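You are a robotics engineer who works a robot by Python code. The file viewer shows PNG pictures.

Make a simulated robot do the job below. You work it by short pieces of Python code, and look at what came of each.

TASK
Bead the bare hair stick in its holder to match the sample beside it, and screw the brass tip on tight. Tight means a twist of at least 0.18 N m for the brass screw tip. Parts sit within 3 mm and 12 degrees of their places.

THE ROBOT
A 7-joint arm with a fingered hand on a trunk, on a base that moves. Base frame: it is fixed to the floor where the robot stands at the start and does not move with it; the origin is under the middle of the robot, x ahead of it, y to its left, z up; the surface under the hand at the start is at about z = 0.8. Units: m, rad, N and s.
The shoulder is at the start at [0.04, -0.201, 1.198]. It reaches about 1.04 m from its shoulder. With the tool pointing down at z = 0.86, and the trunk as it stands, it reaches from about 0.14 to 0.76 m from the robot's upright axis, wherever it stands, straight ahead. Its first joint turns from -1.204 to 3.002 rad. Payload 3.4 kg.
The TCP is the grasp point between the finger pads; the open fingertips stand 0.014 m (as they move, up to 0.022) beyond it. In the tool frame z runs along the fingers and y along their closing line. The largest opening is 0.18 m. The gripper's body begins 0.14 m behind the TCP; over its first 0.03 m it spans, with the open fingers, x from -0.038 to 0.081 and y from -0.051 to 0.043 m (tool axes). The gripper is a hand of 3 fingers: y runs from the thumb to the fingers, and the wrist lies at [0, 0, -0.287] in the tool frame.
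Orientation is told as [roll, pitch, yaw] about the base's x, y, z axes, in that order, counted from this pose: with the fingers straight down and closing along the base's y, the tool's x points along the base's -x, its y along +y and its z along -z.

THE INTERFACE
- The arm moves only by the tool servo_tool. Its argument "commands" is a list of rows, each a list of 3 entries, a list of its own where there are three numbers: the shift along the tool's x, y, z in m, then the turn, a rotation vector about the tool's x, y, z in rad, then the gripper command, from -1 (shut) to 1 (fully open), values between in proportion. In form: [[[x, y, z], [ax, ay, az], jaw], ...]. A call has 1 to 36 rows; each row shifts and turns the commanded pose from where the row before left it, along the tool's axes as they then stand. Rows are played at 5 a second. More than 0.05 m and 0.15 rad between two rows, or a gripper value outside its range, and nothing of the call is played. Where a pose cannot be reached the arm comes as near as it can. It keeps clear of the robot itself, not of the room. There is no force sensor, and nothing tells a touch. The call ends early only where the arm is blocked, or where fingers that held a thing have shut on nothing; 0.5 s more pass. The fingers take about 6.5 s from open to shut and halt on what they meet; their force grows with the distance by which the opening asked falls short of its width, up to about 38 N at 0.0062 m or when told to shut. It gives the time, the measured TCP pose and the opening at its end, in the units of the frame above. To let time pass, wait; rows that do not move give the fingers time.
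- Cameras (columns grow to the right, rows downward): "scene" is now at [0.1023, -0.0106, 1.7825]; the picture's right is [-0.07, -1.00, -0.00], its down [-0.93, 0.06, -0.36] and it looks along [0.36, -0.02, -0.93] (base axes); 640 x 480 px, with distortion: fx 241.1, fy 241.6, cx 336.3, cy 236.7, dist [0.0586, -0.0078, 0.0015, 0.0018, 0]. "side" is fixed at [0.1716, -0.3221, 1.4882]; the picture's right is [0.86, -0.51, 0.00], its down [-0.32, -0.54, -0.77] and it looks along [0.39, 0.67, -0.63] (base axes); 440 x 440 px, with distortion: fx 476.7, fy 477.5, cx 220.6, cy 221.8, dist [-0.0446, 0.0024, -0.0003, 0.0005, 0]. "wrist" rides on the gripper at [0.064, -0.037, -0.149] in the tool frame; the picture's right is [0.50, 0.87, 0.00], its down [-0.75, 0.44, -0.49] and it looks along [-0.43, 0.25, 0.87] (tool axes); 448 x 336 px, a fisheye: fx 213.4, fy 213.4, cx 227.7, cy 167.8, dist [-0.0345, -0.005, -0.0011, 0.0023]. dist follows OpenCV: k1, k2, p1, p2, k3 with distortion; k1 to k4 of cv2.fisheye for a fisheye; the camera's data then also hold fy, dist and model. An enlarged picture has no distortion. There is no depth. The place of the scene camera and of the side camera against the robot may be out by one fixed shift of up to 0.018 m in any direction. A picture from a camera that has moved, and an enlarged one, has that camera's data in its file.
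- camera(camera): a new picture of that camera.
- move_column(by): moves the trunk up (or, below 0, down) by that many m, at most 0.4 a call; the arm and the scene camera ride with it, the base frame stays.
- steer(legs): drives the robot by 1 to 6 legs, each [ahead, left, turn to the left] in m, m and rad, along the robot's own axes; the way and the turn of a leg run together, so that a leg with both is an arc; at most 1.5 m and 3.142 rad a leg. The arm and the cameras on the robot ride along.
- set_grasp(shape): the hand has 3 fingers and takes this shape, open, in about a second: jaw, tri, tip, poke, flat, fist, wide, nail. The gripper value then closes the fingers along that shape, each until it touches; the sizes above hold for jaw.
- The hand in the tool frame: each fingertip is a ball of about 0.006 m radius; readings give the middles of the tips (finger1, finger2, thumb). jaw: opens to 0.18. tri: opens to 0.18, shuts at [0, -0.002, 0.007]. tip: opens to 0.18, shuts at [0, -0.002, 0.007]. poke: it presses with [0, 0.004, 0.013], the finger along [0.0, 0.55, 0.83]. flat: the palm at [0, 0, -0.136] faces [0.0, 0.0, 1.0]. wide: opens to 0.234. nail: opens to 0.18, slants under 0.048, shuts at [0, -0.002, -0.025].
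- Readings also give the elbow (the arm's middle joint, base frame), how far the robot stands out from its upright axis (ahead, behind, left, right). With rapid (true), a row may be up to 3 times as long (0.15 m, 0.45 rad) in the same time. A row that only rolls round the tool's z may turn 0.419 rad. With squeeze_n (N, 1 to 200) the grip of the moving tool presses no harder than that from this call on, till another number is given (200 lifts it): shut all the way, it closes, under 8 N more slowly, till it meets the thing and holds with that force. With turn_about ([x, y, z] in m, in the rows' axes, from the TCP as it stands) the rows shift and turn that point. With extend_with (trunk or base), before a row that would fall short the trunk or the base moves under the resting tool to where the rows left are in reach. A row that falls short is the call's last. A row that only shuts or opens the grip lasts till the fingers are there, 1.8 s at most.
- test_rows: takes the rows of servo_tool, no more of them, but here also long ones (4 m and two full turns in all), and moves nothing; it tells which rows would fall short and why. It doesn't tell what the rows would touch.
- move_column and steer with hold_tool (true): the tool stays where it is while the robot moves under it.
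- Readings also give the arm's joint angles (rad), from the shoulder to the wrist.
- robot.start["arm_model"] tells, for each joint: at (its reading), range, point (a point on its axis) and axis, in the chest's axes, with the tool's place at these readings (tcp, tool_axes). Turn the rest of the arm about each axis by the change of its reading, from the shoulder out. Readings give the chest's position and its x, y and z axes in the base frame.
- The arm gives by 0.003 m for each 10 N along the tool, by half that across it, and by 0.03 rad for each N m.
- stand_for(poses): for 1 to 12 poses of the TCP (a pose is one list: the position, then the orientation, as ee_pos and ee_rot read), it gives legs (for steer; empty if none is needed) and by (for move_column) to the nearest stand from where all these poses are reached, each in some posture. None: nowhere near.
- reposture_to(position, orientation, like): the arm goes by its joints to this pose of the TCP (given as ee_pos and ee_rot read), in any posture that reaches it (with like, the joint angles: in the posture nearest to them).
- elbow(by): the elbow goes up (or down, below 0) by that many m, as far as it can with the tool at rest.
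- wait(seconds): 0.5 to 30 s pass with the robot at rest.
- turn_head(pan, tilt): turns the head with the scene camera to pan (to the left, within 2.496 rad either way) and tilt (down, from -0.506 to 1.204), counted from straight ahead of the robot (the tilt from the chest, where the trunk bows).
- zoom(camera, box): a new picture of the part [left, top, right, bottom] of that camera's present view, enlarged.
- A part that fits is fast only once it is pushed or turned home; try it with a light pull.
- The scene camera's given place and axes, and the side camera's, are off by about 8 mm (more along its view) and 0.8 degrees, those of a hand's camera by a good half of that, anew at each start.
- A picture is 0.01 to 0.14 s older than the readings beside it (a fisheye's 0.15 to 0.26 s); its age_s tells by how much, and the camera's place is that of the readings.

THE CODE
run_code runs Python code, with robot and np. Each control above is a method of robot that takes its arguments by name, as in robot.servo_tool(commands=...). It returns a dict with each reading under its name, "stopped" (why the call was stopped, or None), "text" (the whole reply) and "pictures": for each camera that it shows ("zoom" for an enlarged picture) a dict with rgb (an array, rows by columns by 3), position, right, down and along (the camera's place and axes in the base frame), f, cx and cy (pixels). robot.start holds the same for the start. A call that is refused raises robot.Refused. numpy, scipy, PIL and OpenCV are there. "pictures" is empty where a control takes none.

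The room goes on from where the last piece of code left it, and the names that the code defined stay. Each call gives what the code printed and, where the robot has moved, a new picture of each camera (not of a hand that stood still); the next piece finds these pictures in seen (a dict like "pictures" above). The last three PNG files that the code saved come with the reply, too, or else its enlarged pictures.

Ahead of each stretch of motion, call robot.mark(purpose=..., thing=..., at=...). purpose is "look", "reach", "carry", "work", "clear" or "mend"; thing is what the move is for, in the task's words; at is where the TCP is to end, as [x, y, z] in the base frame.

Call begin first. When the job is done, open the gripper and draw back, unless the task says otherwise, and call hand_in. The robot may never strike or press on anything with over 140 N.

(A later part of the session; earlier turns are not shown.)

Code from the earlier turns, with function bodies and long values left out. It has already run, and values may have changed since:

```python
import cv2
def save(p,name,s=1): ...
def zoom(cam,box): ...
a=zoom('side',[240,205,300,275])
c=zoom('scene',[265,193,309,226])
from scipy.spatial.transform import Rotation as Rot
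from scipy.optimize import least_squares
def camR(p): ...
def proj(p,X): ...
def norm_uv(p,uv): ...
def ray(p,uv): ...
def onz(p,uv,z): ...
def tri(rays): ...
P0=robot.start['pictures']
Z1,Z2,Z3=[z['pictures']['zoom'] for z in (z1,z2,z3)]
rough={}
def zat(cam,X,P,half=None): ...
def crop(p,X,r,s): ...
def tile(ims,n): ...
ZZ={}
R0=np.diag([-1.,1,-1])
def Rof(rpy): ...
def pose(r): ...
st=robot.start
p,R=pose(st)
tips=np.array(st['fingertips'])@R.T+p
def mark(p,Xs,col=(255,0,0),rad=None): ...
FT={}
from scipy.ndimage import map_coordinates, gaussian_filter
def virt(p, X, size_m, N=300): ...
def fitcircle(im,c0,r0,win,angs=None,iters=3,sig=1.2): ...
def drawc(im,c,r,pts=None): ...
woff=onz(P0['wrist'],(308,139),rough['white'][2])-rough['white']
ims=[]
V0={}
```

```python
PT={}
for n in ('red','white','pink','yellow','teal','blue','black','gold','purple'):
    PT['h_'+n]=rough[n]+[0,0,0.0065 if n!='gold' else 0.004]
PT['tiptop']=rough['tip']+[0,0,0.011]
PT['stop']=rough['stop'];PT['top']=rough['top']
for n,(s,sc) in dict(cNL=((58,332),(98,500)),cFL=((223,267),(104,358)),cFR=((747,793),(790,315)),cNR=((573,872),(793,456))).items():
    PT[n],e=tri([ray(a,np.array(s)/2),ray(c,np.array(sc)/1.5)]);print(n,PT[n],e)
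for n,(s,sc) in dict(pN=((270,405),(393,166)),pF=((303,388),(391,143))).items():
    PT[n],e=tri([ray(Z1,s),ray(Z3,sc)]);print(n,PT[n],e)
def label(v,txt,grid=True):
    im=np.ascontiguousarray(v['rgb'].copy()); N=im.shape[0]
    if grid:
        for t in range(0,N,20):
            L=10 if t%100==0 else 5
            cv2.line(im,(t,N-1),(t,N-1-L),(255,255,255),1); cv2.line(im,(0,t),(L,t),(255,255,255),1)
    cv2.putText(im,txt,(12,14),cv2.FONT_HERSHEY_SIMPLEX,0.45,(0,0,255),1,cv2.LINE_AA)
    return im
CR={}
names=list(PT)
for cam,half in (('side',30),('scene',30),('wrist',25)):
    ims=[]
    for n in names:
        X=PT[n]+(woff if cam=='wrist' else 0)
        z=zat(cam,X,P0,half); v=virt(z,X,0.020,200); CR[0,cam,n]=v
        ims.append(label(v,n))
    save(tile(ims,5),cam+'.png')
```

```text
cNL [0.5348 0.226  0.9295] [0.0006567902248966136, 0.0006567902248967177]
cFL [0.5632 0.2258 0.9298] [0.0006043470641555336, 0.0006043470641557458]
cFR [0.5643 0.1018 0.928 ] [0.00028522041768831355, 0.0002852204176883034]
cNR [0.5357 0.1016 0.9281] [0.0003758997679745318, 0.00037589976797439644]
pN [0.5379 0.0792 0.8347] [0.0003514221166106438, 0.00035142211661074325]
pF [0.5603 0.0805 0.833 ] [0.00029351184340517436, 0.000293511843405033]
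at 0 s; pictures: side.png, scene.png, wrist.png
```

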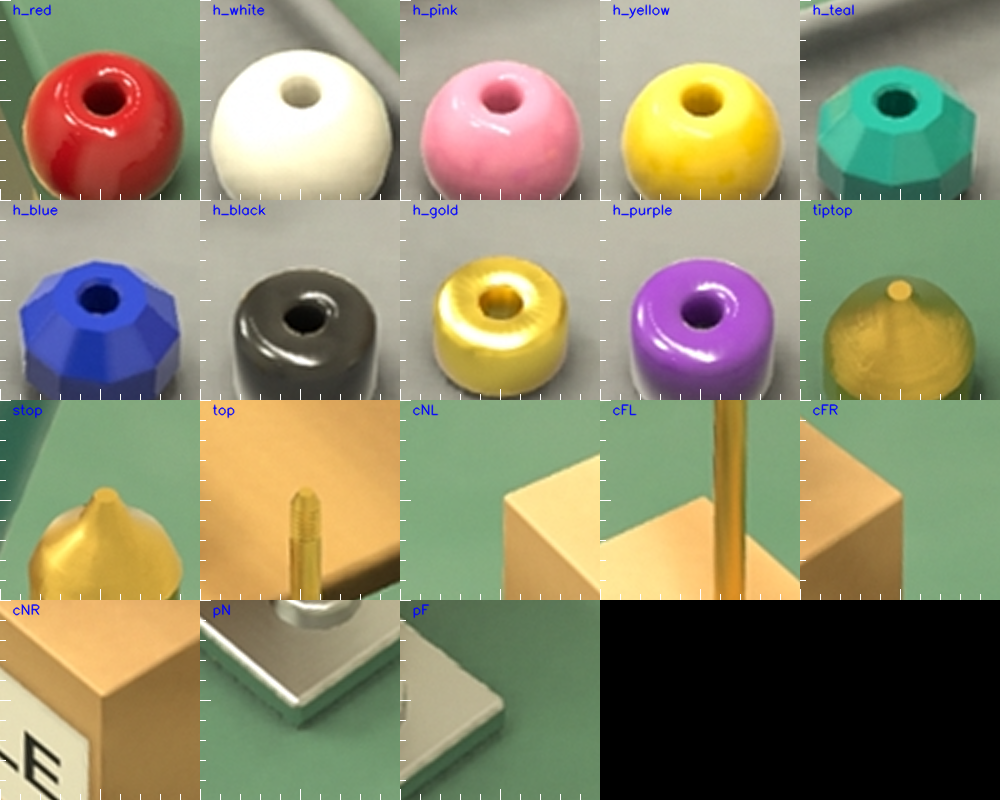

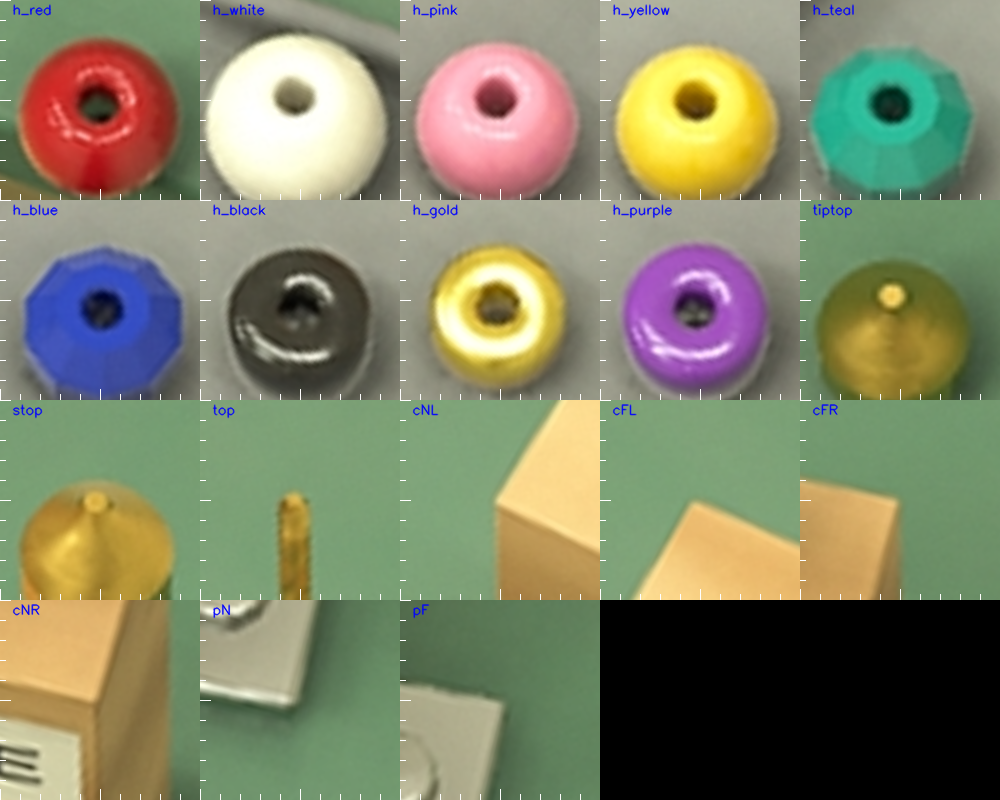

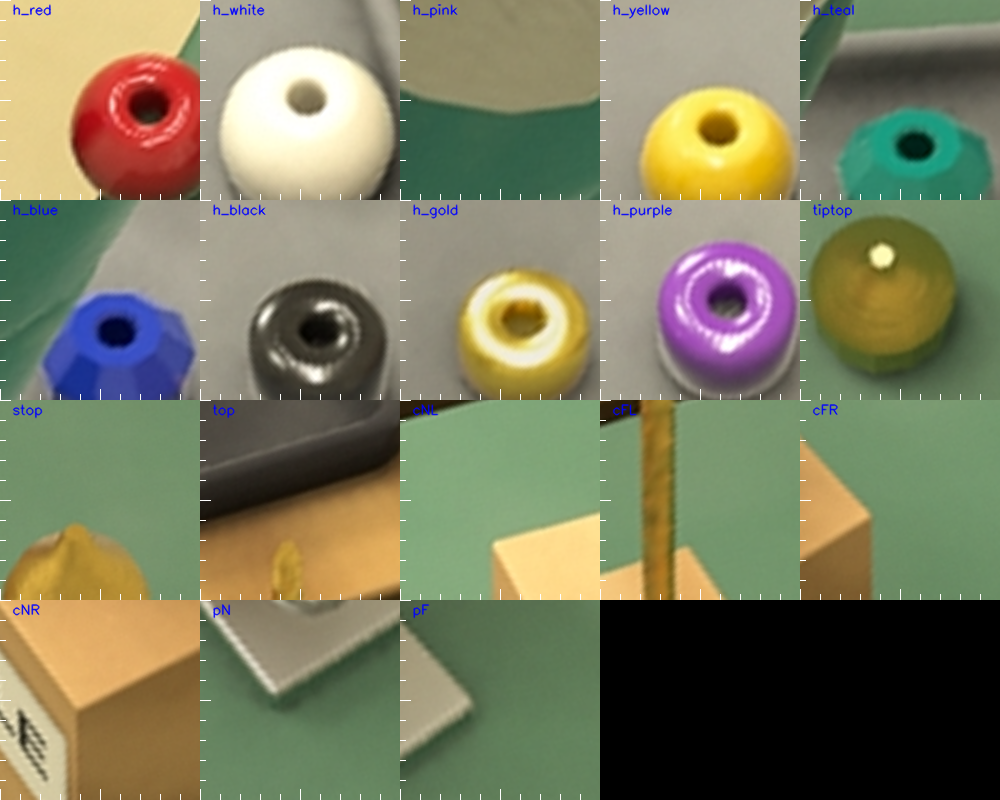

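```python
OBS=[]   # (view,cam,name,dir in cam frame,sigma_m)
VIEW={0:dict(pose=pose(st),pics=P0,r=st)}
def addobs(k,cam,n,v,uv,sig=0.00015):
    global OBS
    o,d=ray(v,uv); dc=camR(VIEW[k]['pics'][cam]).T@d
    OBS=[x for x in OBS if x[:3]!=(k,cam,n)]+[(k,cam,n,dc,sig)]
def picks(k,cam,dct,N=200,sig=0.00015):
    for n,uv in dct.items(): addobs(k,cam,n,CR[k,cam,n],(uv[0]%N,uv[1]%N),sig)
picks(0,'side',dict(h_red=(104,98),h_white=(300,92),h_pink=(501,98),h_yellow=(702,100),h_teal=(896,102),h_blue=(98,298),h_black=(305,316),h_gold=(501,301),h_purple=(703,310),tiptop=(899,290),stop=(105,495),top=(305,492),cNL=(503,497),cFL=(705,496),cFR=(902,496),cNR=(102,697),pN=(299,707),pF=(506,705)))
picks(0,'scene',dict(h_red=(97,103),h_white=(294,96),h_pink=(495,98),h_yellow=(695,100),h_teal=(890,104),h_blue=(102,309),h_black=(299,308),h_gold=(497,304),h_purple=(694,308),tiptop=(892,296),stop=(95,502),top=(294,498),cNL=(496,500),cFL=(694,500),cFR=(898,500),cNR=(95,702),pN=(298,706),pF=(505,703)),sig=0.0002)
picks(0,'wrist',dict(h_red=(148,106),h_white=(306,97),h_yellow=(718,129),h_teal=(915,146),h_blue=(116,331),h_black=(318,330),h_gold=(523,320),h_purple=(727,300),tiptop=(882,256),stop=(76,533),top=(287,547),cNL=(492,543),cFL=(689,547),cFR=(871,516),cNR=(77,711),pN=(277,696),pF=(474,705)))
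def campose(k,cam,S):
    p=VIEW[k]['pics'][cam]; Rn=camR(p); on=np.array(p['position'],float)
    d=S['cam'][cam]; o=on+Rn@d[:3]; R=Rn@Rot.from_rotvec(d[3:]).as_matrix()
    e=S['view'].get((k,cam))
    if e is not None:
        c=VIEW[k]['pose'][0] if cam=='wrist' else on
        E=Rot.from_rotvec(e[3:]).as_matrix(); o=c+E@(o-c)+e[:3]; R=E@R
    return o,R
def toolpose(k,S=None):
    S=S or SOL
    p,R=VIEW[k]['pose']; e=S['view'].get((k,'wrist'))
    if e is None: return p,R
    return p+e[:3],Rot.from_rotvec(e[3:]).as_matrix()@R
SOL=dict(cam={c_:np.zeros(6) for c_ in ('side','scene','wrist')},view={},pt=dict(PT))
EXTRA=[]
SIGP,SIGR=0.0003,0.001
def ba(verbose=True):
    global SOL
    pn=sorted({o[2] for o in OBS}); vn=sorted({(o[0],o[1]) for o in OBS if o[1]!='side'}|{(o[0],'wrist') for o in OBS if o[2].startswith('T')})
    cn=('side','scene','wrist')
    def unpack(x):
        return dict(cam={c:x[6*i:6*i+6] for i,c in enumerate(cn)},view={v:x[18+6*i:24+6*i] for i,v in enumerate(vn)},pt={n:x[18+6*len(vn)+3*i:21+6*len(vn)+3*i] for i,n in enumerate(pn)})
    x0=np.concatenate([SOL['cam'][c] for c in cn]+[SOL['view'].get(v,np.zeros(6)) for v in vn]+[SOL['pt'].get(n,PT.get(n)) for n in pn])
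    def res(x):
        S=unpack(x); out=[]; cp={}; tp={}
        for k,cam,n,dc,sig in OBS:
            if (k,cam) not in cp: cp[k,cam]=campose(k,cam,S)
            o,R=cp[k,cam]; X=S['pt'][n]
            if n.startswith('T'):
                if k not in tp: tp[k]=toolpose(k,S)
                X=tp[k][0]+tp[k][1]@X
            Xc=R.T@(X-o); D=np.sqrt(Xc@Xc); out.append((Xc-dc*D)/sig)
        out+= [S['cam']['side']/[.012,.012,.014,.012,.012,.012],S['cam']['scene']/[.012,.012,.014,.012,.012,.012],S['cam']['wrist']/[.003,.003,.004,.007,.007,.007]]
        for v in vn: out.append(S['view'][v]/([SIGP]*3+[SIGR]*3))
        P=S['pt']
        out.append(np.array([P['cNL'][2]-P['cNR'][2],P['cFL'][2]-P['cFR'][2],P['cNL'][2]-P['cFL'][2],P['h_pink'][2]-P['h_yellow'][2],P['h_teal'][2]-P['h_blue'][2],P['h_black'][2]-P['h_purple'][2]])/0.0003)
        for f in EXTRA: out.append(np.atleast_1d(f(S)))
        return np.concatenate(out)
    s=least_squares(res,x0,x_scale=0.001,loss='soft_l1',f_scale=2.0,max_nfev=25)
    old=SOL['pt']; SOL=unpack(s.x); SOL['pt']={**old,**SOL['pt']}
    SOL['sd']=unpack(np.sqrt(np.diag(np.linalg.pinv(s.jac.T@s.jac))))
    if verbose:
        print('cost',s.cost,'n',len(OBS))
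        for c in cn: print(c,SOL['cam'][c],SOL['sd']['cam'][c])
        for v in vn: print(v,SOL['view'][v]*1000)
        for n in pn: print(n,SOL['pt'][n],SOL['sd']['pt'][n]*1000)
    for i,o in enumerate(OBS):
        e=np.linalg.norm(s.fun[3*i:3*i+3])
        if e>2.5: print('big',o[:3],round(e,1))
ba()
# tool-frame camera pose
p,R=pose(st); print(R.T@(P0['wrist']['position']-p)); print((R.T@camR(P0['wrist'])).T)
def Ryaw(deg): return Rof([0,0,np.radians(deg)])
def row(pa,Ra,pb,Rb,j): return [list(map(float,Ra.T@(np.array(pb)-pa))),list(map(float,Rot.from_matrix(Ra.T@Rb).as_rotvec())),float(j)]
seq=[(p,R),(np.array([0.31,0.06,0.90]),Ryaw(150)),(np.array([0.31,0.06,0.84]),Ryaw(150)),(np.array([0.40,0.1,1.02]),Ryaw(140)),(np.array([0.55,0.195,1.02]),Ryaw(135)),(np.array([0.55,0.195,0.95]),Ryaw(135)),(np.array([0.55,0.195,1.02]),Ryaw(135)),(np.array([0.42,0.27,0.9]),Ryaw(120)),(np.array([0.42,0.27,0.85]),Ryaw(120))]
t=robot.test_rows(commands=[row(*seq[i],*seq[i+1],0) for i in range(len(seq)-1)]); print(t['text'])
```

```text
cost 6.689519561185126 n 53
side [-0.0029  0.0068  0.0014 -0.0059  0.0025 -0.0024] [0.0038 0.0036 0.0074 0.0032 0.005  0.0048]
scene [ 0.0085  0.002   0.0031 -0.0032 -0.0084 -0.0022] [0.0052 0.0045 0.0116 0.0048 0.0052 0.0053]
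wrist [ 0.0003  0.0008 -0.0003 -0.0029 -0.0002  0.0025] [0.0029 0.0029 0.0039 0.0044 0.0041 0.0051]
(0, 'scene') [-0.001  -0.0049 -0.0018  0.0475  0.0188  0.0341]
(0, 'wrist') [ 0.0036  0.0058  0.0054  0.036  -0.0305 -0.0479]
cFL [0.5679 0.2316 0.9087] [5.9738 8.5575 9.9245]
cFR [0.5681 0.1043 0.9087] [5.7803 6.0933 9.9226]
cNL [0.5385 0.2315 0.9087] [5.5159 8.5351 9.9188]
cNR [0.5388 0.1042 0.9087] [5.3117 6.0621 9.9145]
h_black [0.4389 0.1833 0.821 ] [ 4.4853  7.6185 11.6765]
h_blue [0.3916 0.2254 0.8226] [ 4.3209  8.4283 11.6601]
h_gold [0.3938 0.1811 0.8181] [ 4.2401  7.5601 11.7391]
h_pink [0.3896 0.2695 0.8236] [ 4.4107  9.3288 11.6397]
h_purple [0.3979 0.093  0.821 ] [ 4.0722  5.8908 11.6711]
h_red [0.3112 0.069  0.8195] [ 4.168   5.4854 11.6899]
h_teal [0.4244 0.2829 0.8225] [ 4.6204  9.6093 11.6658]
h_white [0.4648 0.1462 0.8259] [ 4.6218  6.9025 11.5864]
h_yellow [0.4368 0.2276 0.8236] [ 4.5625  8.4823 11.6383]
pF [0.565  0.0828 0.8091] [ 5.9157  5.8549 11.9819]
pN [0.5421 0.0823 0.81  ] [ 5.5571  5.8183 11.9519]
stop [0.5536 0.1287 0.9825] [5.4442 6.4688 8.4615]
tiptop [0.4823 0.0107 0.825 ] [ 4.631   4.5735 11.6032]
top [0.5532 0.2071 0.9696] [5.5894 7.9924 8.7224]
[ 0.065  -0.0368 -0.1482]
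[[ 0.4989  0.8667  0.0012]
 [-0.7532  0.4343 -0.494 ]
 [-0.4287  0.2455  0.8694]]
every row is in reach
fingertips at the last pose, as now bent (base frame): [[0.42, 0.175, 0.844], [0.338, 0.319, 0.843], [0.504, 0.319, 0.844]]
at 0 s; pictures: scene, wrist, side
```

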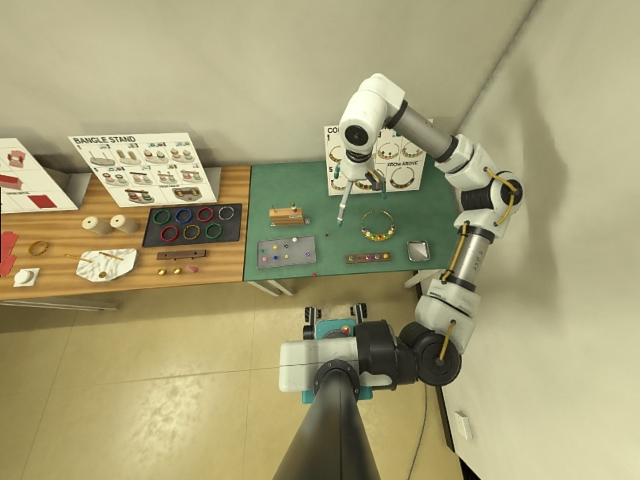

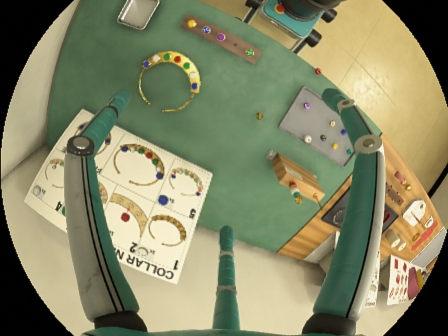

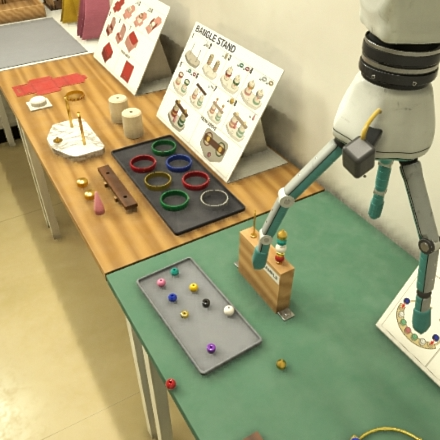

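```python
from scipy.interpolate import CubicSpline, PchipInterpolator
from scipy.spatial.transform import Slerp
LAST=st; JAW=1.0; LOG=[]
def jaw(g): return float(np.clip(g/0.18*2-1,-1,1))
def show(r):
    print('t',r['time'],'stopped',r['stopped'],'pos',r['ee_pos'],'rot',r['ee_rot'],'gap',r['finger_gap'])
    print('  tips',np.array(r['fingertips']).tolist(),'q',r['joint angles'],'elbow',r['elbow'],'chest',r['chest position'])
def play(rows,**kw):
    global LAST,JAW
    r=robot.servo_tool(commands=rows,**kw); LAST=r; JAW=rows[-1][2]; LOG.append((rows,{k:v for k,v in r.items() if k!='pictures'})); show(r); return r
def ease(t,acc=0.25):
    t=np.asarray(t,float); v=1/(1-acc)
    return np.where(t<acc,v*t*t/(2*acc),np.where(t>1-acc,1-v*(1-t)**2/(2*acc),v*(t-acc/2)))
def bez(ctrl,s):
    ctrl=[np.array(c,float) for c in ctrl]
    u=np.linspace(0,1,400)[:,None]; pts=[np.tile(c,(400,1)) for c in ctrl]
    while len(pts)>1: pts=[(1-u)*a+u*b for a,b in zip(pts[:-1],pts[1:])]
    P=pts[0]; L=np.r_[0,np.cumsum(np.linalg.norm(np.diff(P,axis=0),axis=1))]
    if L[-1]<1e-9: return np.tile(ctrl[0],(len(s),1))
    return np.stack([np.interp(s*L[-1],L,P[:,i]) for i in range(3)],1)
def plan(target,Rt,n,gap=None,via=(),start=None,gwin=(0,1),rwin=(0,1),acc=0.25):
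    p,R=start or pose(LAST)
    t=np.arange(0,n+1)/n; s=ease(t,acc); P=bez([p,*via,target],s)
    rv=Rot.from_matrix(R.T@Rt).as_rotvec()
    sr=ease(np.clip((t-rwin[0])/(rwin[1]-rwin[0]),0,1),acc)
    Rs=[R@Rot.from_rotvec(rv*x).as_matrix() for x in sr]
    j1=JAW if gap is None else jaw(gap)
    J=JAW+(j1-JAW)*np.clip((t-gwin[0])/(gwin[1]-gwin[0]),0,1)
    return [row(P[i],Rs[i],P[i+1],Rs[i+1],J[i+1]) for i in range(n)],P
def newview():
    k=max(VIEW)+1
    pics={}
    for c_ in ('side','scene','wrist'):
        r=robot.camera(camera=c_); pics[c_]=r['pictures'][c_]
    VIEW[k]=dict(pose=pose(LAST),pics=pics,r=LAST); return k
robot.mark(purpose='reach',thing='red bead',at=[0.311,0.069,0.825])
p0,_=pose(st); goal=np.array([0.311,0.069,0.89])
mid=p0+(goal-p0)*np.array([0.65,0.65,0.5])
rows,_=plan(mid,Ryaw(85),16,gap=0.10)
r=play(rows); print(mid); k=newview(); print(r['text'])
```

```text
t 4.5 stopped None pos [0.3658, 0.0162, 1.0159] rot [-0.001, 0.006, 1.479] gap 0.0996
  tips [[0.0475, 0.0285, 0.007], [-0.048, 0.0278, 0.0065], [0.0001, -0.0572, 0.0075]] q [1.801, 0.428, -1.45, 1.984, -1.365, 1.689, 1.67] elbow [0.3976, -0.3306, 1.2594] chest [0.024, -0.0027, 1.1983]
[0.3659 0.0152 1.015 ]
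time: 4.5
ee_pos: [0.3658, 0.0162, 1.0159]
ee_rot: [-0.001, 0.006, 1.479]
finger_gap: 0.0996
shape: jaw
fingertips: [[0.0475, 0.0285, 0.007], [-0.048, 0.0278, 0.0065], [0.0001, -0.0572, 0.0075]]
joint angles: [1.801, 0.428, -1.45, 1.984, -1.365, 1.689, 1.67]
elbow: [0.3976, -0.3306, 1.2594]
joints allow a turn about the tool's z of: [1.396, -4.538]
trunk travel left (down, up): [-0.305, 0.237]
robot x, y, heading: [0.0018, -0.0005, -0.006]
stands out: [0.494, 0.255, 0.237, 0.401]
chest position: [0.024, -0.0027, 1.1983]
chest axes: [[0.9974, 0.0002, -0.0716], [0.0, 1.0, 0.0027], [0.0716, -0.0027, 0.9974]]
head pan, tilt: [-0.065, 1.201]
at 4 s; pictures: scene, wrist, side
```

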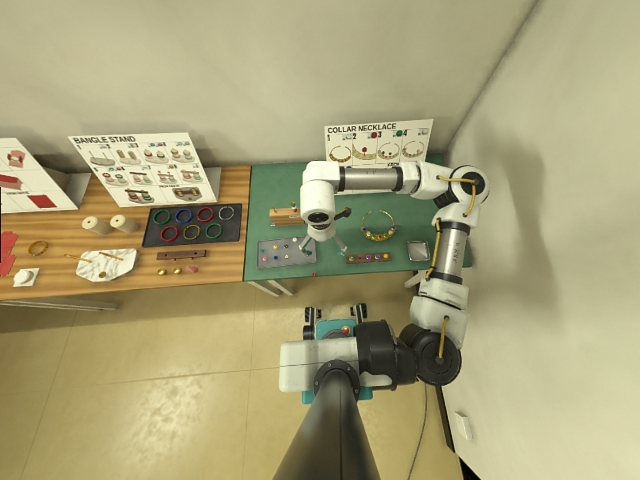

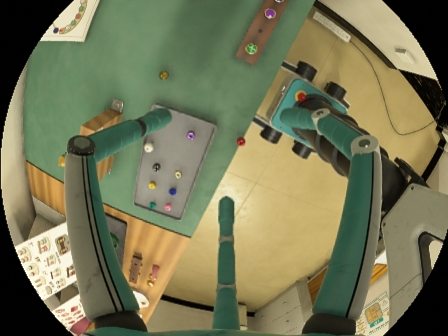

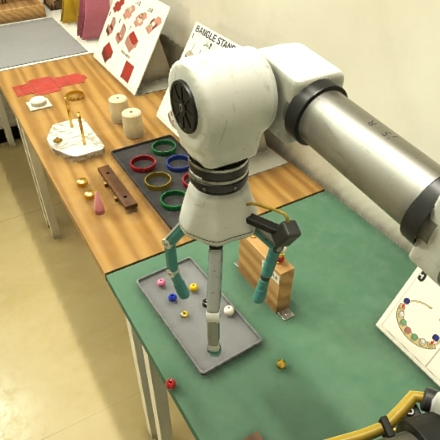

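```python
def tonom(k,cam,X):
    # where a true point appears to be for the nominal camera pose
    o,R=campose(k,cam,SOL); p=VIEW[k]['pics'][cam]
    return (np.array(X)-o)@R@camR(p).T+p['position']
def vis(k,cam,X):
    p=VIEW[k]['pics'][cam]; Xn=tonom(k,cam,X); d=Xn-p['position']
    if d@p['along']/np.linalg.norm(d)<0.5: return False
    uv=proj(p,Xn)[0]; H,W=p['rgb'].shape[:2]
    return 3<uv[0]<W-3 and 3<uv[1]<H-3
def look(k,cam,X,size,N):
    Xn=tonom(k,cam,X); p=VIEW[k]['pics'][cam]
    D=np.linalg.norm(Xn-p['position']); H,W=p['rgb'].shape[:2]
    half=min(max(size/D*p['f']*0.75*(W/H),22),H/2-1)
    z=zat(cam,Xn,VIEW[k]['pics'],half); v=virt(z,Xn,size,N); v['k']=k; v['cam']=cam
    return v
def sheet(k,cam,names,size=0.02,N=200,fn=None,cols=5):
    ims=[]
    for n in names:
        X=SOL['pt'][n]
        if not vis(k,cam,X): continue
        v=look(k,cam,X,size,N); CR[k,cam,n]=v; ims.append(label(v,n))
    save(tile(ims,cols),fn or cam+'.png')
sheet(1,'wrist',names,size=0.026)
```

```text
at 4 s; pictures: wrist.png
```

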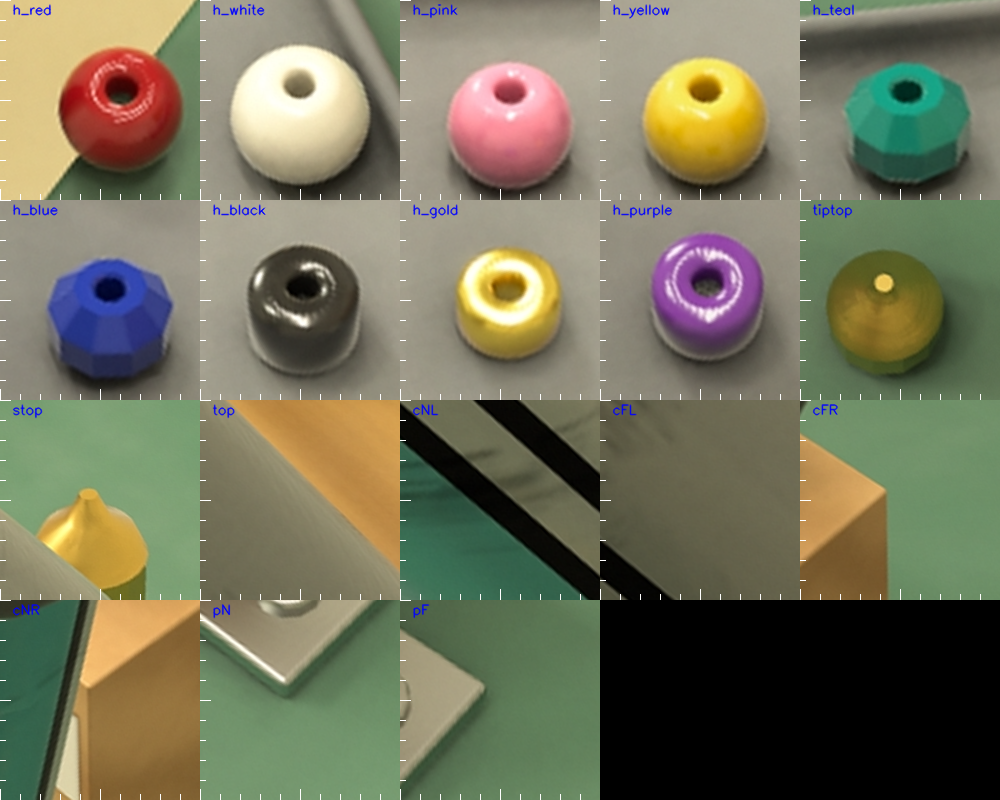

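```python
picks(1,'wrist',dict(h_red=(121,90),h_white=(298,83),h_pink=(509,91),h_yellow=(705,88),h_teal=(907,91),h_blue=(111,289),h_black=(302,286),h_gold=(508,287),h_purple=(707,282),tiptop=(884,283),stop=(88,494),cFR=(886,490),cNR=(88,687),pN=(286,686),pF=(486,688)))
ba()
print(SOL['pt']['h_red'])
```

```text
cost 11.660360333640604 n 68
side [-0.0062  0.0069 -0.0011 -0.0058  0.0032 -0.0032] [0.002  0.0029 0.0029 0.0016 0.0043 0.0036]
scene [ 0.0057  0.0049 -0.0029 -0.0025 -0.0083 -0.0023] [0.0034 0.0023 0.0043 0.0022 0.0038 0.0052]
wrist [ 0.0027  0.0005 -0.0001 -0.0038 -0.0009  0.0018] [0.0007 0.0017 0.003  0.0014 0.0029 0.0048]
(0, 'scene') [-0.0035 -0.0032  0.0001  0.0461  0.0141  0.0344]
(0, 'wrist') [ 0.0104  0.0229 -0.0134  0.0064  0.0197 -0.3162]
(1, 'wrist') [-0.0021 -0.019   0.0161  0.094  -0.0134  0.2534]
cFL [0.5687 0.2371 0.9044] [2.1013 2.0213 3.8893]
cFR [0.569  0.1086 0.9044] [1.5334 1.5412 3.8916]
cNL [0.5391 0.237  0.9044] [2.0313 1.9409 3.8859]
cNR [0.5394 0.1084 0.9044] [1.4437 1.433  3.8867]
h_black [0.4385 0.1883 0.8156] [1.6215 1.5948 4.0911]
h_blue [0.3908 0.231  0.817 ] [1.8002 1.7511 4.0733]
h_gold [0.3929 0.1861 0.8126] [1.5692 1.5377 4.089 ]
h_pink [0.3887 0.2754 0.8182] [2.0321 1.9793 4.0712]
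h_purple [0.3971 0.097  0.8157] [1.1222 1.1151 4.0909]
h_red [0.3095 0.0729 0.814 ] [1.0265 1.0336 4.0737]
h_teal [0.4239 0.2891 0.817 ] [2.125  2.0686 4.0773]
h_white [0.4646 0.1508 0.8207] [1.4757 1.465  4.0988]
h_yellow [0.4364 0.2332 0.8182] [1.8457 1.7898 4.0759]
pF [0.566  0.0867 0.8038] [1.5013 1.5444 4.2214]
pN [0.5428 0.0862 0.8045] [1.4133 1.4544 4.2036]
stop [0.5542 0.1332 0.979 ] [1.5885 1.5597 3.7418]
tiptop [0.4824 0.0139 0.8198] [0.9431 0.9831 4.1342]
top [0.5538 0.2124 0.9659] [1.946  1.8542 3.7783]
[0.3095 0.0729 0.814 ]
at 4 s; pictures: none, as the robot has not moved
```

```python
robot.mark(purpose='reach',thing='red bead',at=[0.3095,0.073,0.817])
rows,_=plan([0.3095,0.0729,0.855],Ryaw(150),16,gap=0.034,via=[[0.3095,0.0729,0.92]])
r=play(rows); k=newview(); print(k)
sheet(k,'wrist',names,size=0.02)
p,R=pose(r)
v=look(k,'wrist',p-[0,0,0.012],0.08,800); save(v,'a.png')
v=look(k,'side',p-[0,0,0.012],0.12,800); save(v,'b.png')
```

```text
t 8.2 stopped None pos [0.31, 0.0757, 0.8565] rot [-0.001, -0.006, 2.623] gap 0.0321
  tips [[0.0206, 0.0107, 0.0069], [-0.0199, 0.0104, 0.0068], [0.001, -0.023, 0.009]] q [1.569, 0.241, -1.649, 2.035, -1.676, 1.517, 0.747] elbow [0.4207, -0.2628, 1.1674] chest [0.025, -0.0036, 1.1973]
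2
at 8 s; pictures: scene, wrist, side, wrist.png, a.png, b.png
```

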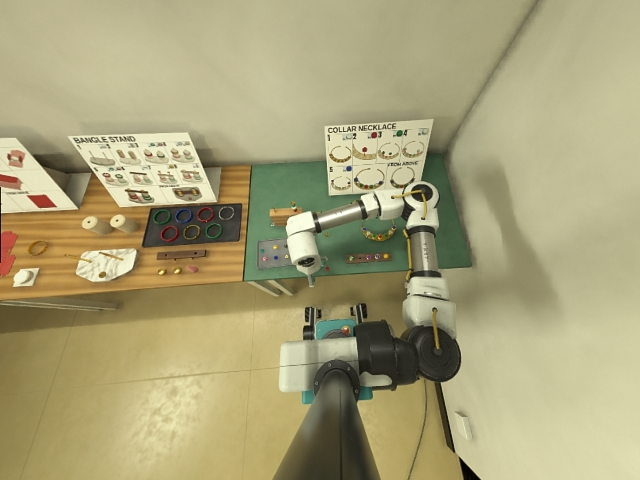

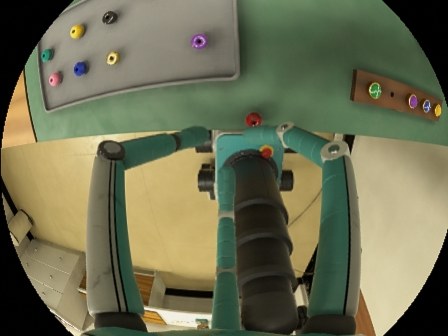

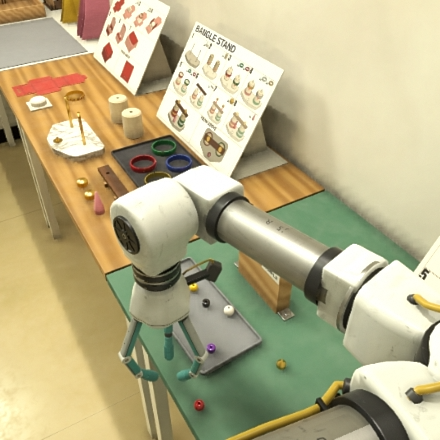

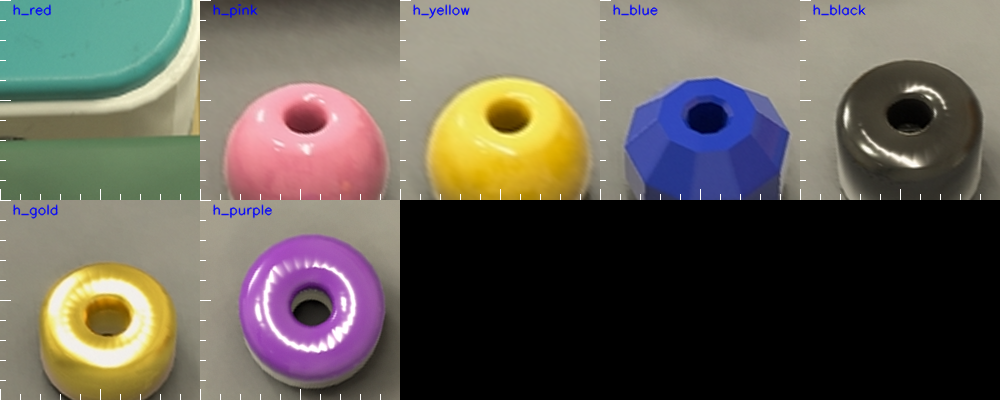

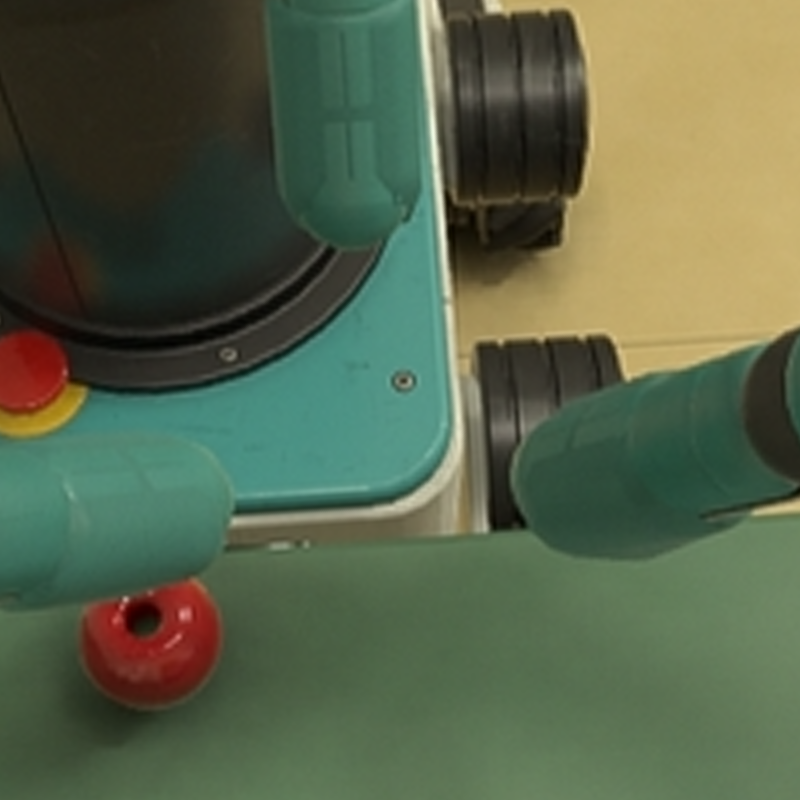

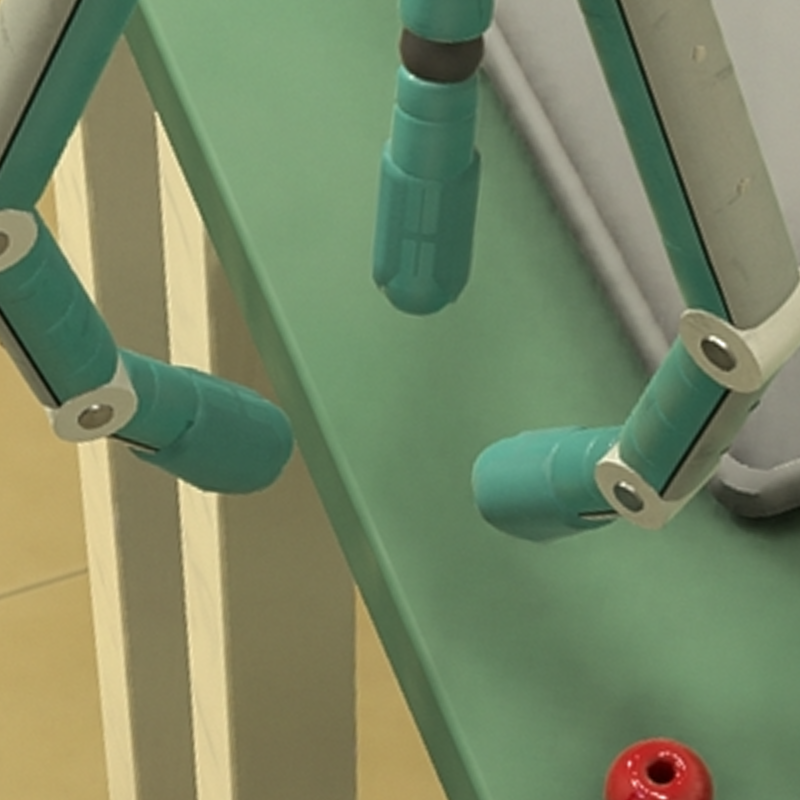

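```python
picks(2,'wrist',dict(h_pink=(305,116),h_yellow=(508,116),h_blue=(707,117),h_black=(910,115),h_gold=(108,316),h_purple=(311,306)))
ba(False)
def tray_(k,cam,v,uv):
    o,d=ray(v,uv); dc=camR(VIEW[k]['pics'][cam]).T@d; o,R=campose(k,cam,SOL); return o,R@dc
X,e=tri([tray_(2,'side',VIEW[2]['pics']['side'],(199,403)),tray_(2,'wrist',VIEW[2]['pics']['wrist'],(254,122))]); print(X,e)
SOL['pt']['h_red2']=X; PT['h_red2']=X
names=['h_red2']+[n for n in names if n!='h_red']
sheet(2,'wrist',['h_red2'],cols=1)
sheet(2,'side',names); sheet(2,'scene',names)
print(robot.camera(camera='side')['text'])
```

```text
[0.3266 0.0368 0.7947] [0.013321388220542909, 0.013321388220542865]
taken
at 8 s; pictures: wrist.png, side.png, scene.png
```

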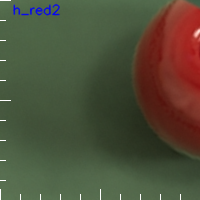

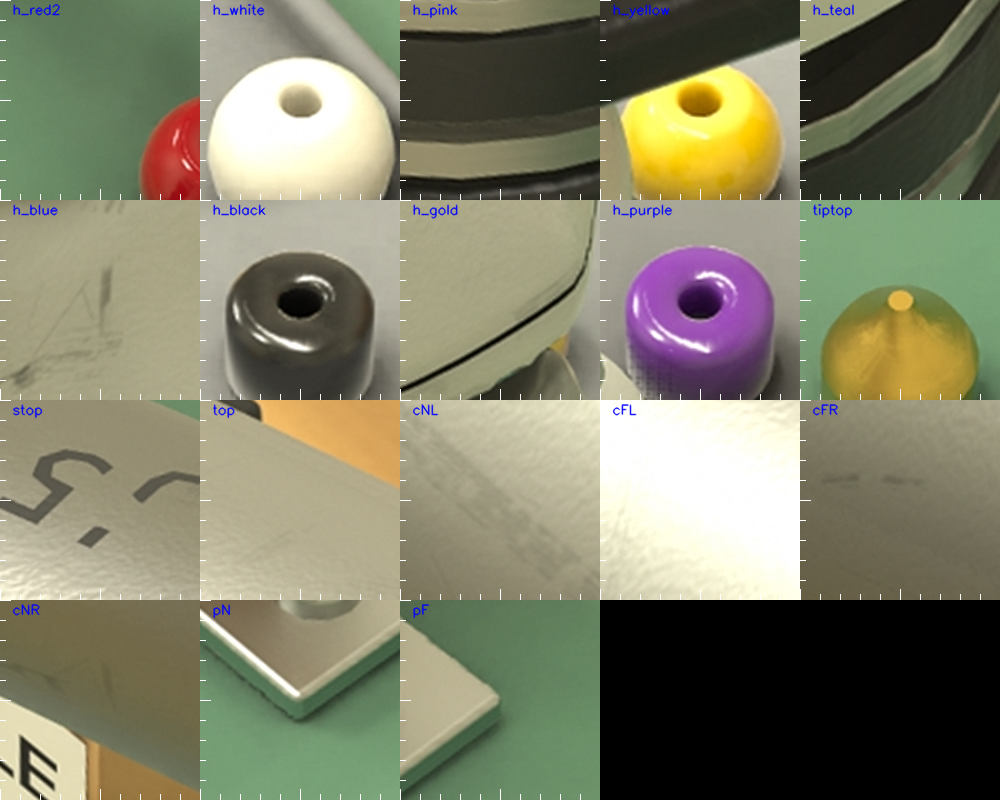

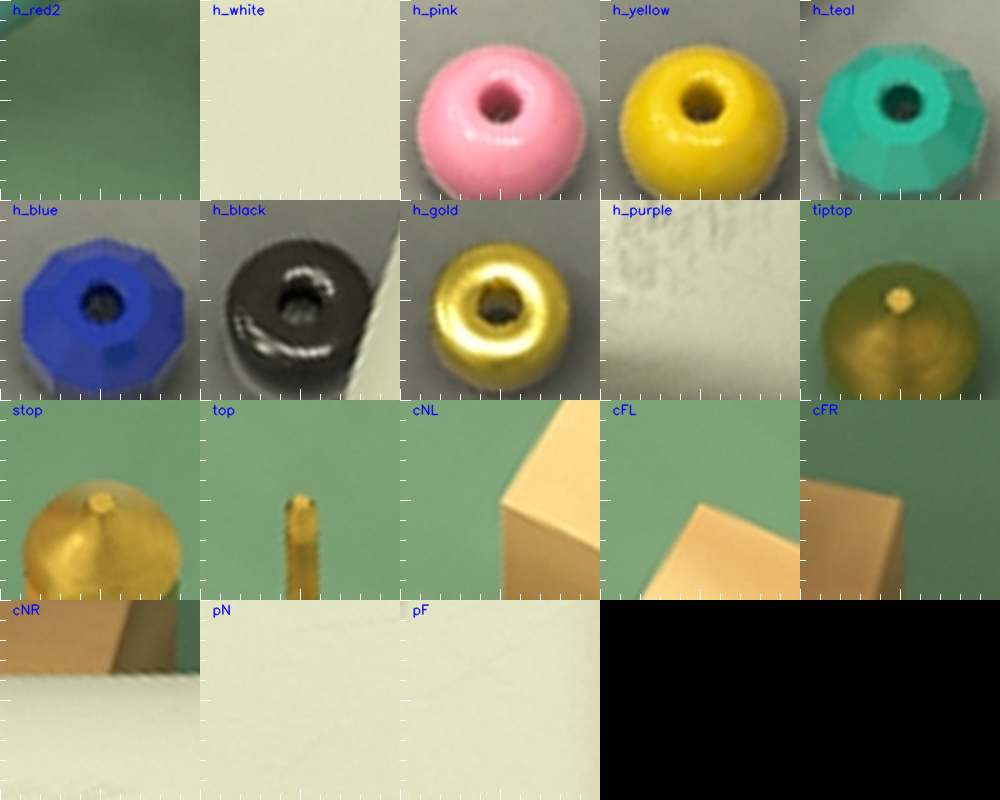

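```python
print({c_:VIEW[2]['pics'][c_]['age_s'] for c_ in ('side','scene','wrist')})
r=robot.wait(seconds=1.0); LAST=r; show(r); k=newview(); print(k)
```

```text
{'side': 0.032, 'scene': 0.038, 'wrist': 0.191}
t 9.2 stopped None pos [0.3099, 0.0757, 0.8561] rot [-0.002, -0.006, 2.623] gap 0.0322
  tips [[0.0206, 0.0107, 0.0069], [-0.0199, 0.0104, 0.0068], [0.001, -0.023, 0.009]] q [1.567, 0.241, -1.649, 2.035, -1.676, 1.515, 0.749] elbow [0.4207, -0.2628, 1.1674] chest [0.025, -0.0035, 1.1973]
3
at 9 s; pictures: scene, wrist, side
```

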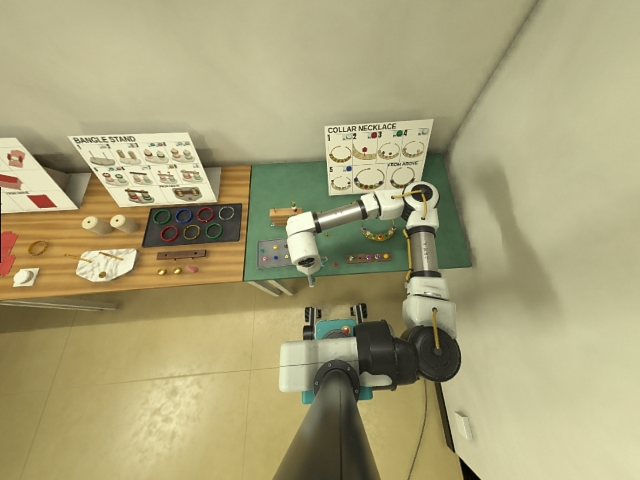

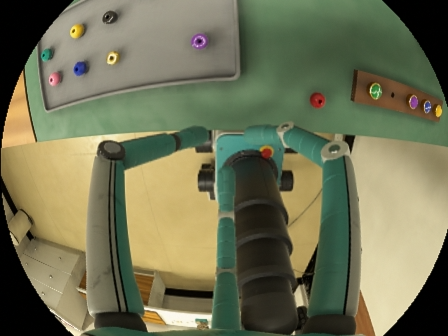

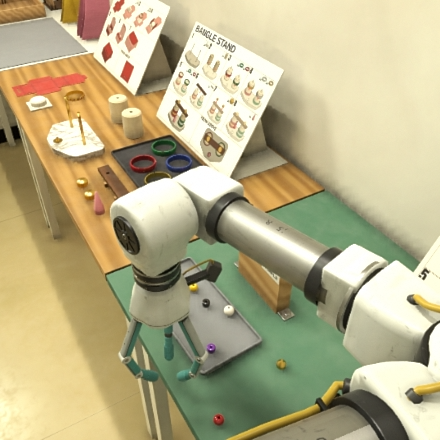

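```python
X,e=tri([tray_(3,'side',VIEW[3]['pics']['side'],(218.5,417.5)),tray_(3,'wrist',VIEW[3]['pics']['wrist'],(320,102))]); print(X,e)
SOL['pt']['h_red2']=X; PT['h_red2']=X
OBS=[o for o in OBS if o[0]!=2]
sheet(3,'wrist',names)
sheet(3,'side',['h_red2','tiptop'],cols=2); sheet(3,'scene',names)
```

```text
[ 0.3454 -0.0172  0.8121] [0.0002019001145276721, 0.00020190011452755498]
at 9 s; pictures: wrist.png, side.png, scene.png
```

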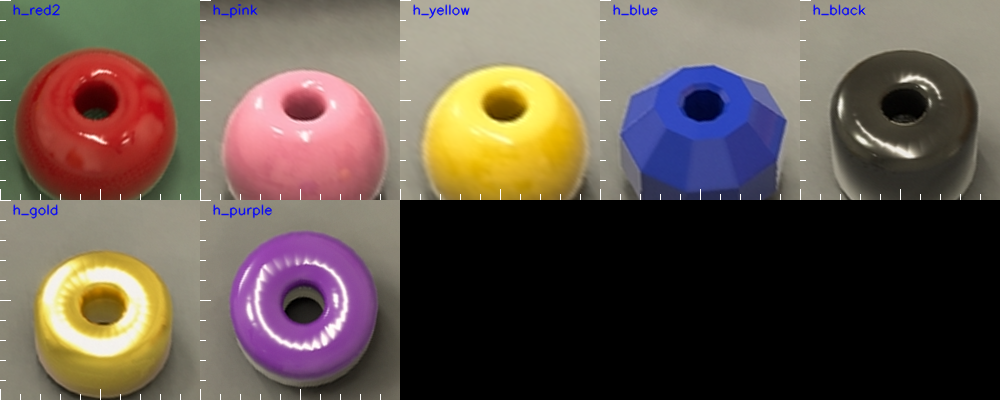

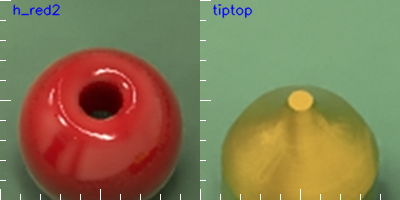

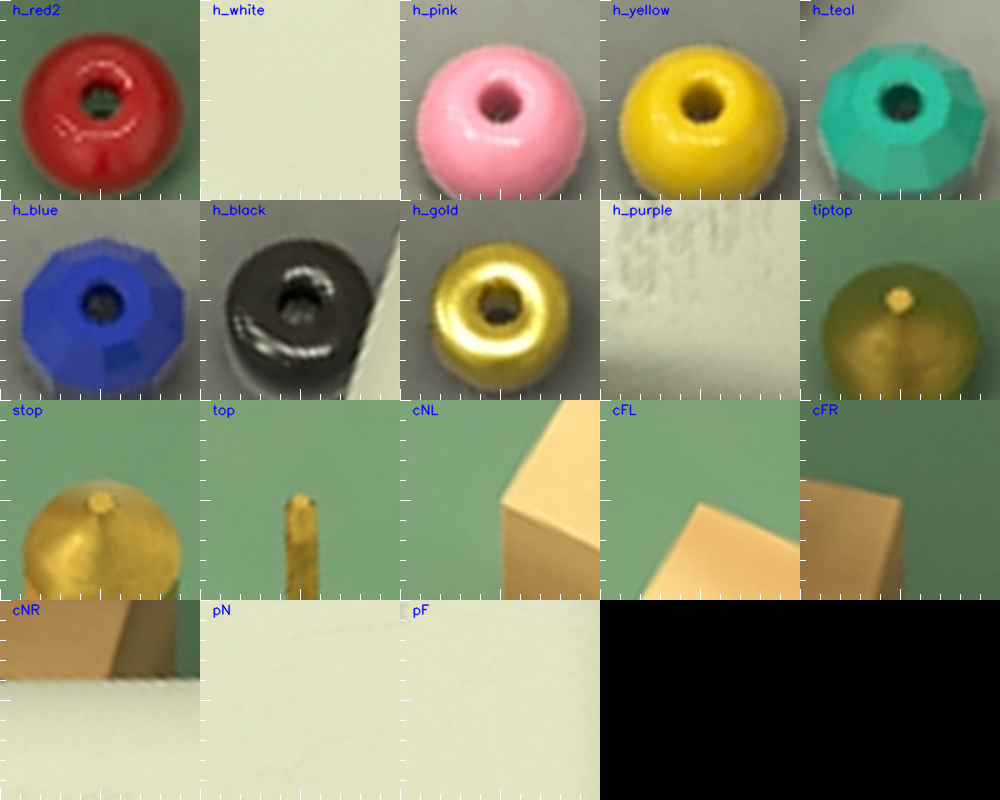

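```python
picks(3,'wrist',dict(h_red2=(96,101),h_pink=(303,104),h_yellow=(504,103),h_blue=(703,105),h_black=(904,105),h_gold=(103,303),h_purple=(303,302)))
picks(3,'side',dict(h_red2=(100,100)))
picks(3,'scene',dict(h_red2=(101,99),h_pink=(500,102),h_yellow=(702,102),h_teal=(900,103),h_blue=(101,303),h_black=(300,304),h_gold=(499,304),tiptop=(899,300),stop=(101,502),top=(301,501),cNL=(500,500),cFL=(699,502),cFR=(902,499)),sig=0.0002)
ba()
def tipsw(k):
    p,R=toolpose(k); return np.array(VIEW[k]['r']['fingertips'])@R.T+p
def over(v,Xs,rad=None,col=(255,0,0)):
    return mark(v,[tonom(v['k'],v['cam'],X) for X in np.atleast_2d(Xs)],col,rad)
T=tipsw(3); ims=[]
for cam in ('wrist','side'):
    for i in range(3):
        v=look(3,cam,T[i],0.03,400); CR[3,cam,'T3_%d'%i]=v; ims.append(label(over(v,T[i],0.0062),cam+str(i)))
save(tile(ims,3),'a.png')
```

```text
cost 19.864702384959166 n 89
side [-0.0076  0.0071 -0.0021 -0.0062  0.0072 -0.0004] [0.0017 0.0029 0.0025 0.0015 0.0033 0.0028]
scene [ 0.0041  0.005  -0.0041 -0.0022 -0.006   0.0024] [0.0032 0.0021 0.0036 0.0019 0.0034 0.0039]
wrist [ 0.0019  0.      0.0002 -0.0033 -0.0031  0.0058] [0.0006 0.0017 0.003  0.0012 0.0022 0.0036]
(0, 'scene') [-0.0059 -0.0298  0.0123 -0.1047  0.0498  0.1894]
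(0, 'wrist') [ 0.1923  0.1043  0.0379 -0.0711 -0.676  -0.5641]
(1, 'wrist') [-0.1341 -0.4102 -0.2716 -0.4493  0.6201  0.0261]
(3, 'scene') [ 0.0023  0.0275 -0.0117  0.1498 -0.0376 -0.1902]
(3, 'wrist') [-0.0431  0.2603  0.2262  0.3759 -0.3038  0.3715]
cFL [0.5713 0.2367 0.9026] [1.2965 1.2588 3.5528]
cFR [0.571  0.1077 0.9027] [0.8745 1.0312 3.5561]
cNL [0.5416 0.2367 0.9026] [1.257  1.1709 3.55  ]
cNR [0.5413 0.1077 0.9027] [0.8225 0.9304 3.553 ]
h_black [0.4404 0.1883 0.8134] [0.9785 0.8987 3.5989]
h_blue [0.3928 0.2313 0.8148] [1.1142 0.9506 3.5912]
h_gold [0.3947 0.1864 0.8103] [0.9419 0.831  3.5979]
h_pink [0.3909 0.276  0.8161] [1.2869 1.0861 3.5914]
h_purple [0.3985 0.0969 0.8135] [0.6186 0.5932 3.5977]
h_red [0.3105 0.0731 0.8119] [0.5351 0.5551 3.6038]
h_red2 [ 0.3456 -0.017   0.8117] [0.3335 0.3042 3.5458]
h_teal [0.4262 0.2895 0.8148] [1.355  1.1683 3.5966]
h_white [0.4664 0.1506 0.8186] [0.8723 0.8764 3.6223]
h_yellow [0.4385 0.2332 0.8162] [1.1441 1.0104 3.5952]
pF [0.5679 0.0858 0.8017] [0.8992 1.0816 3.705 ]
pN [0.5446 0.0854 0.8024] [0.8374 1.0011 3.6909]
stop [0.5562 0.1324 0.9776] [0.9316 1.0229 3.5237]
tiptop [0.4837 0.0132 0.8176] [0.5354 0.6627 3.6388]
top [0.5562 0.212  0.9644] [1.1863 1.1373 3.5286]
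at 9 s; pictures: a.png
```

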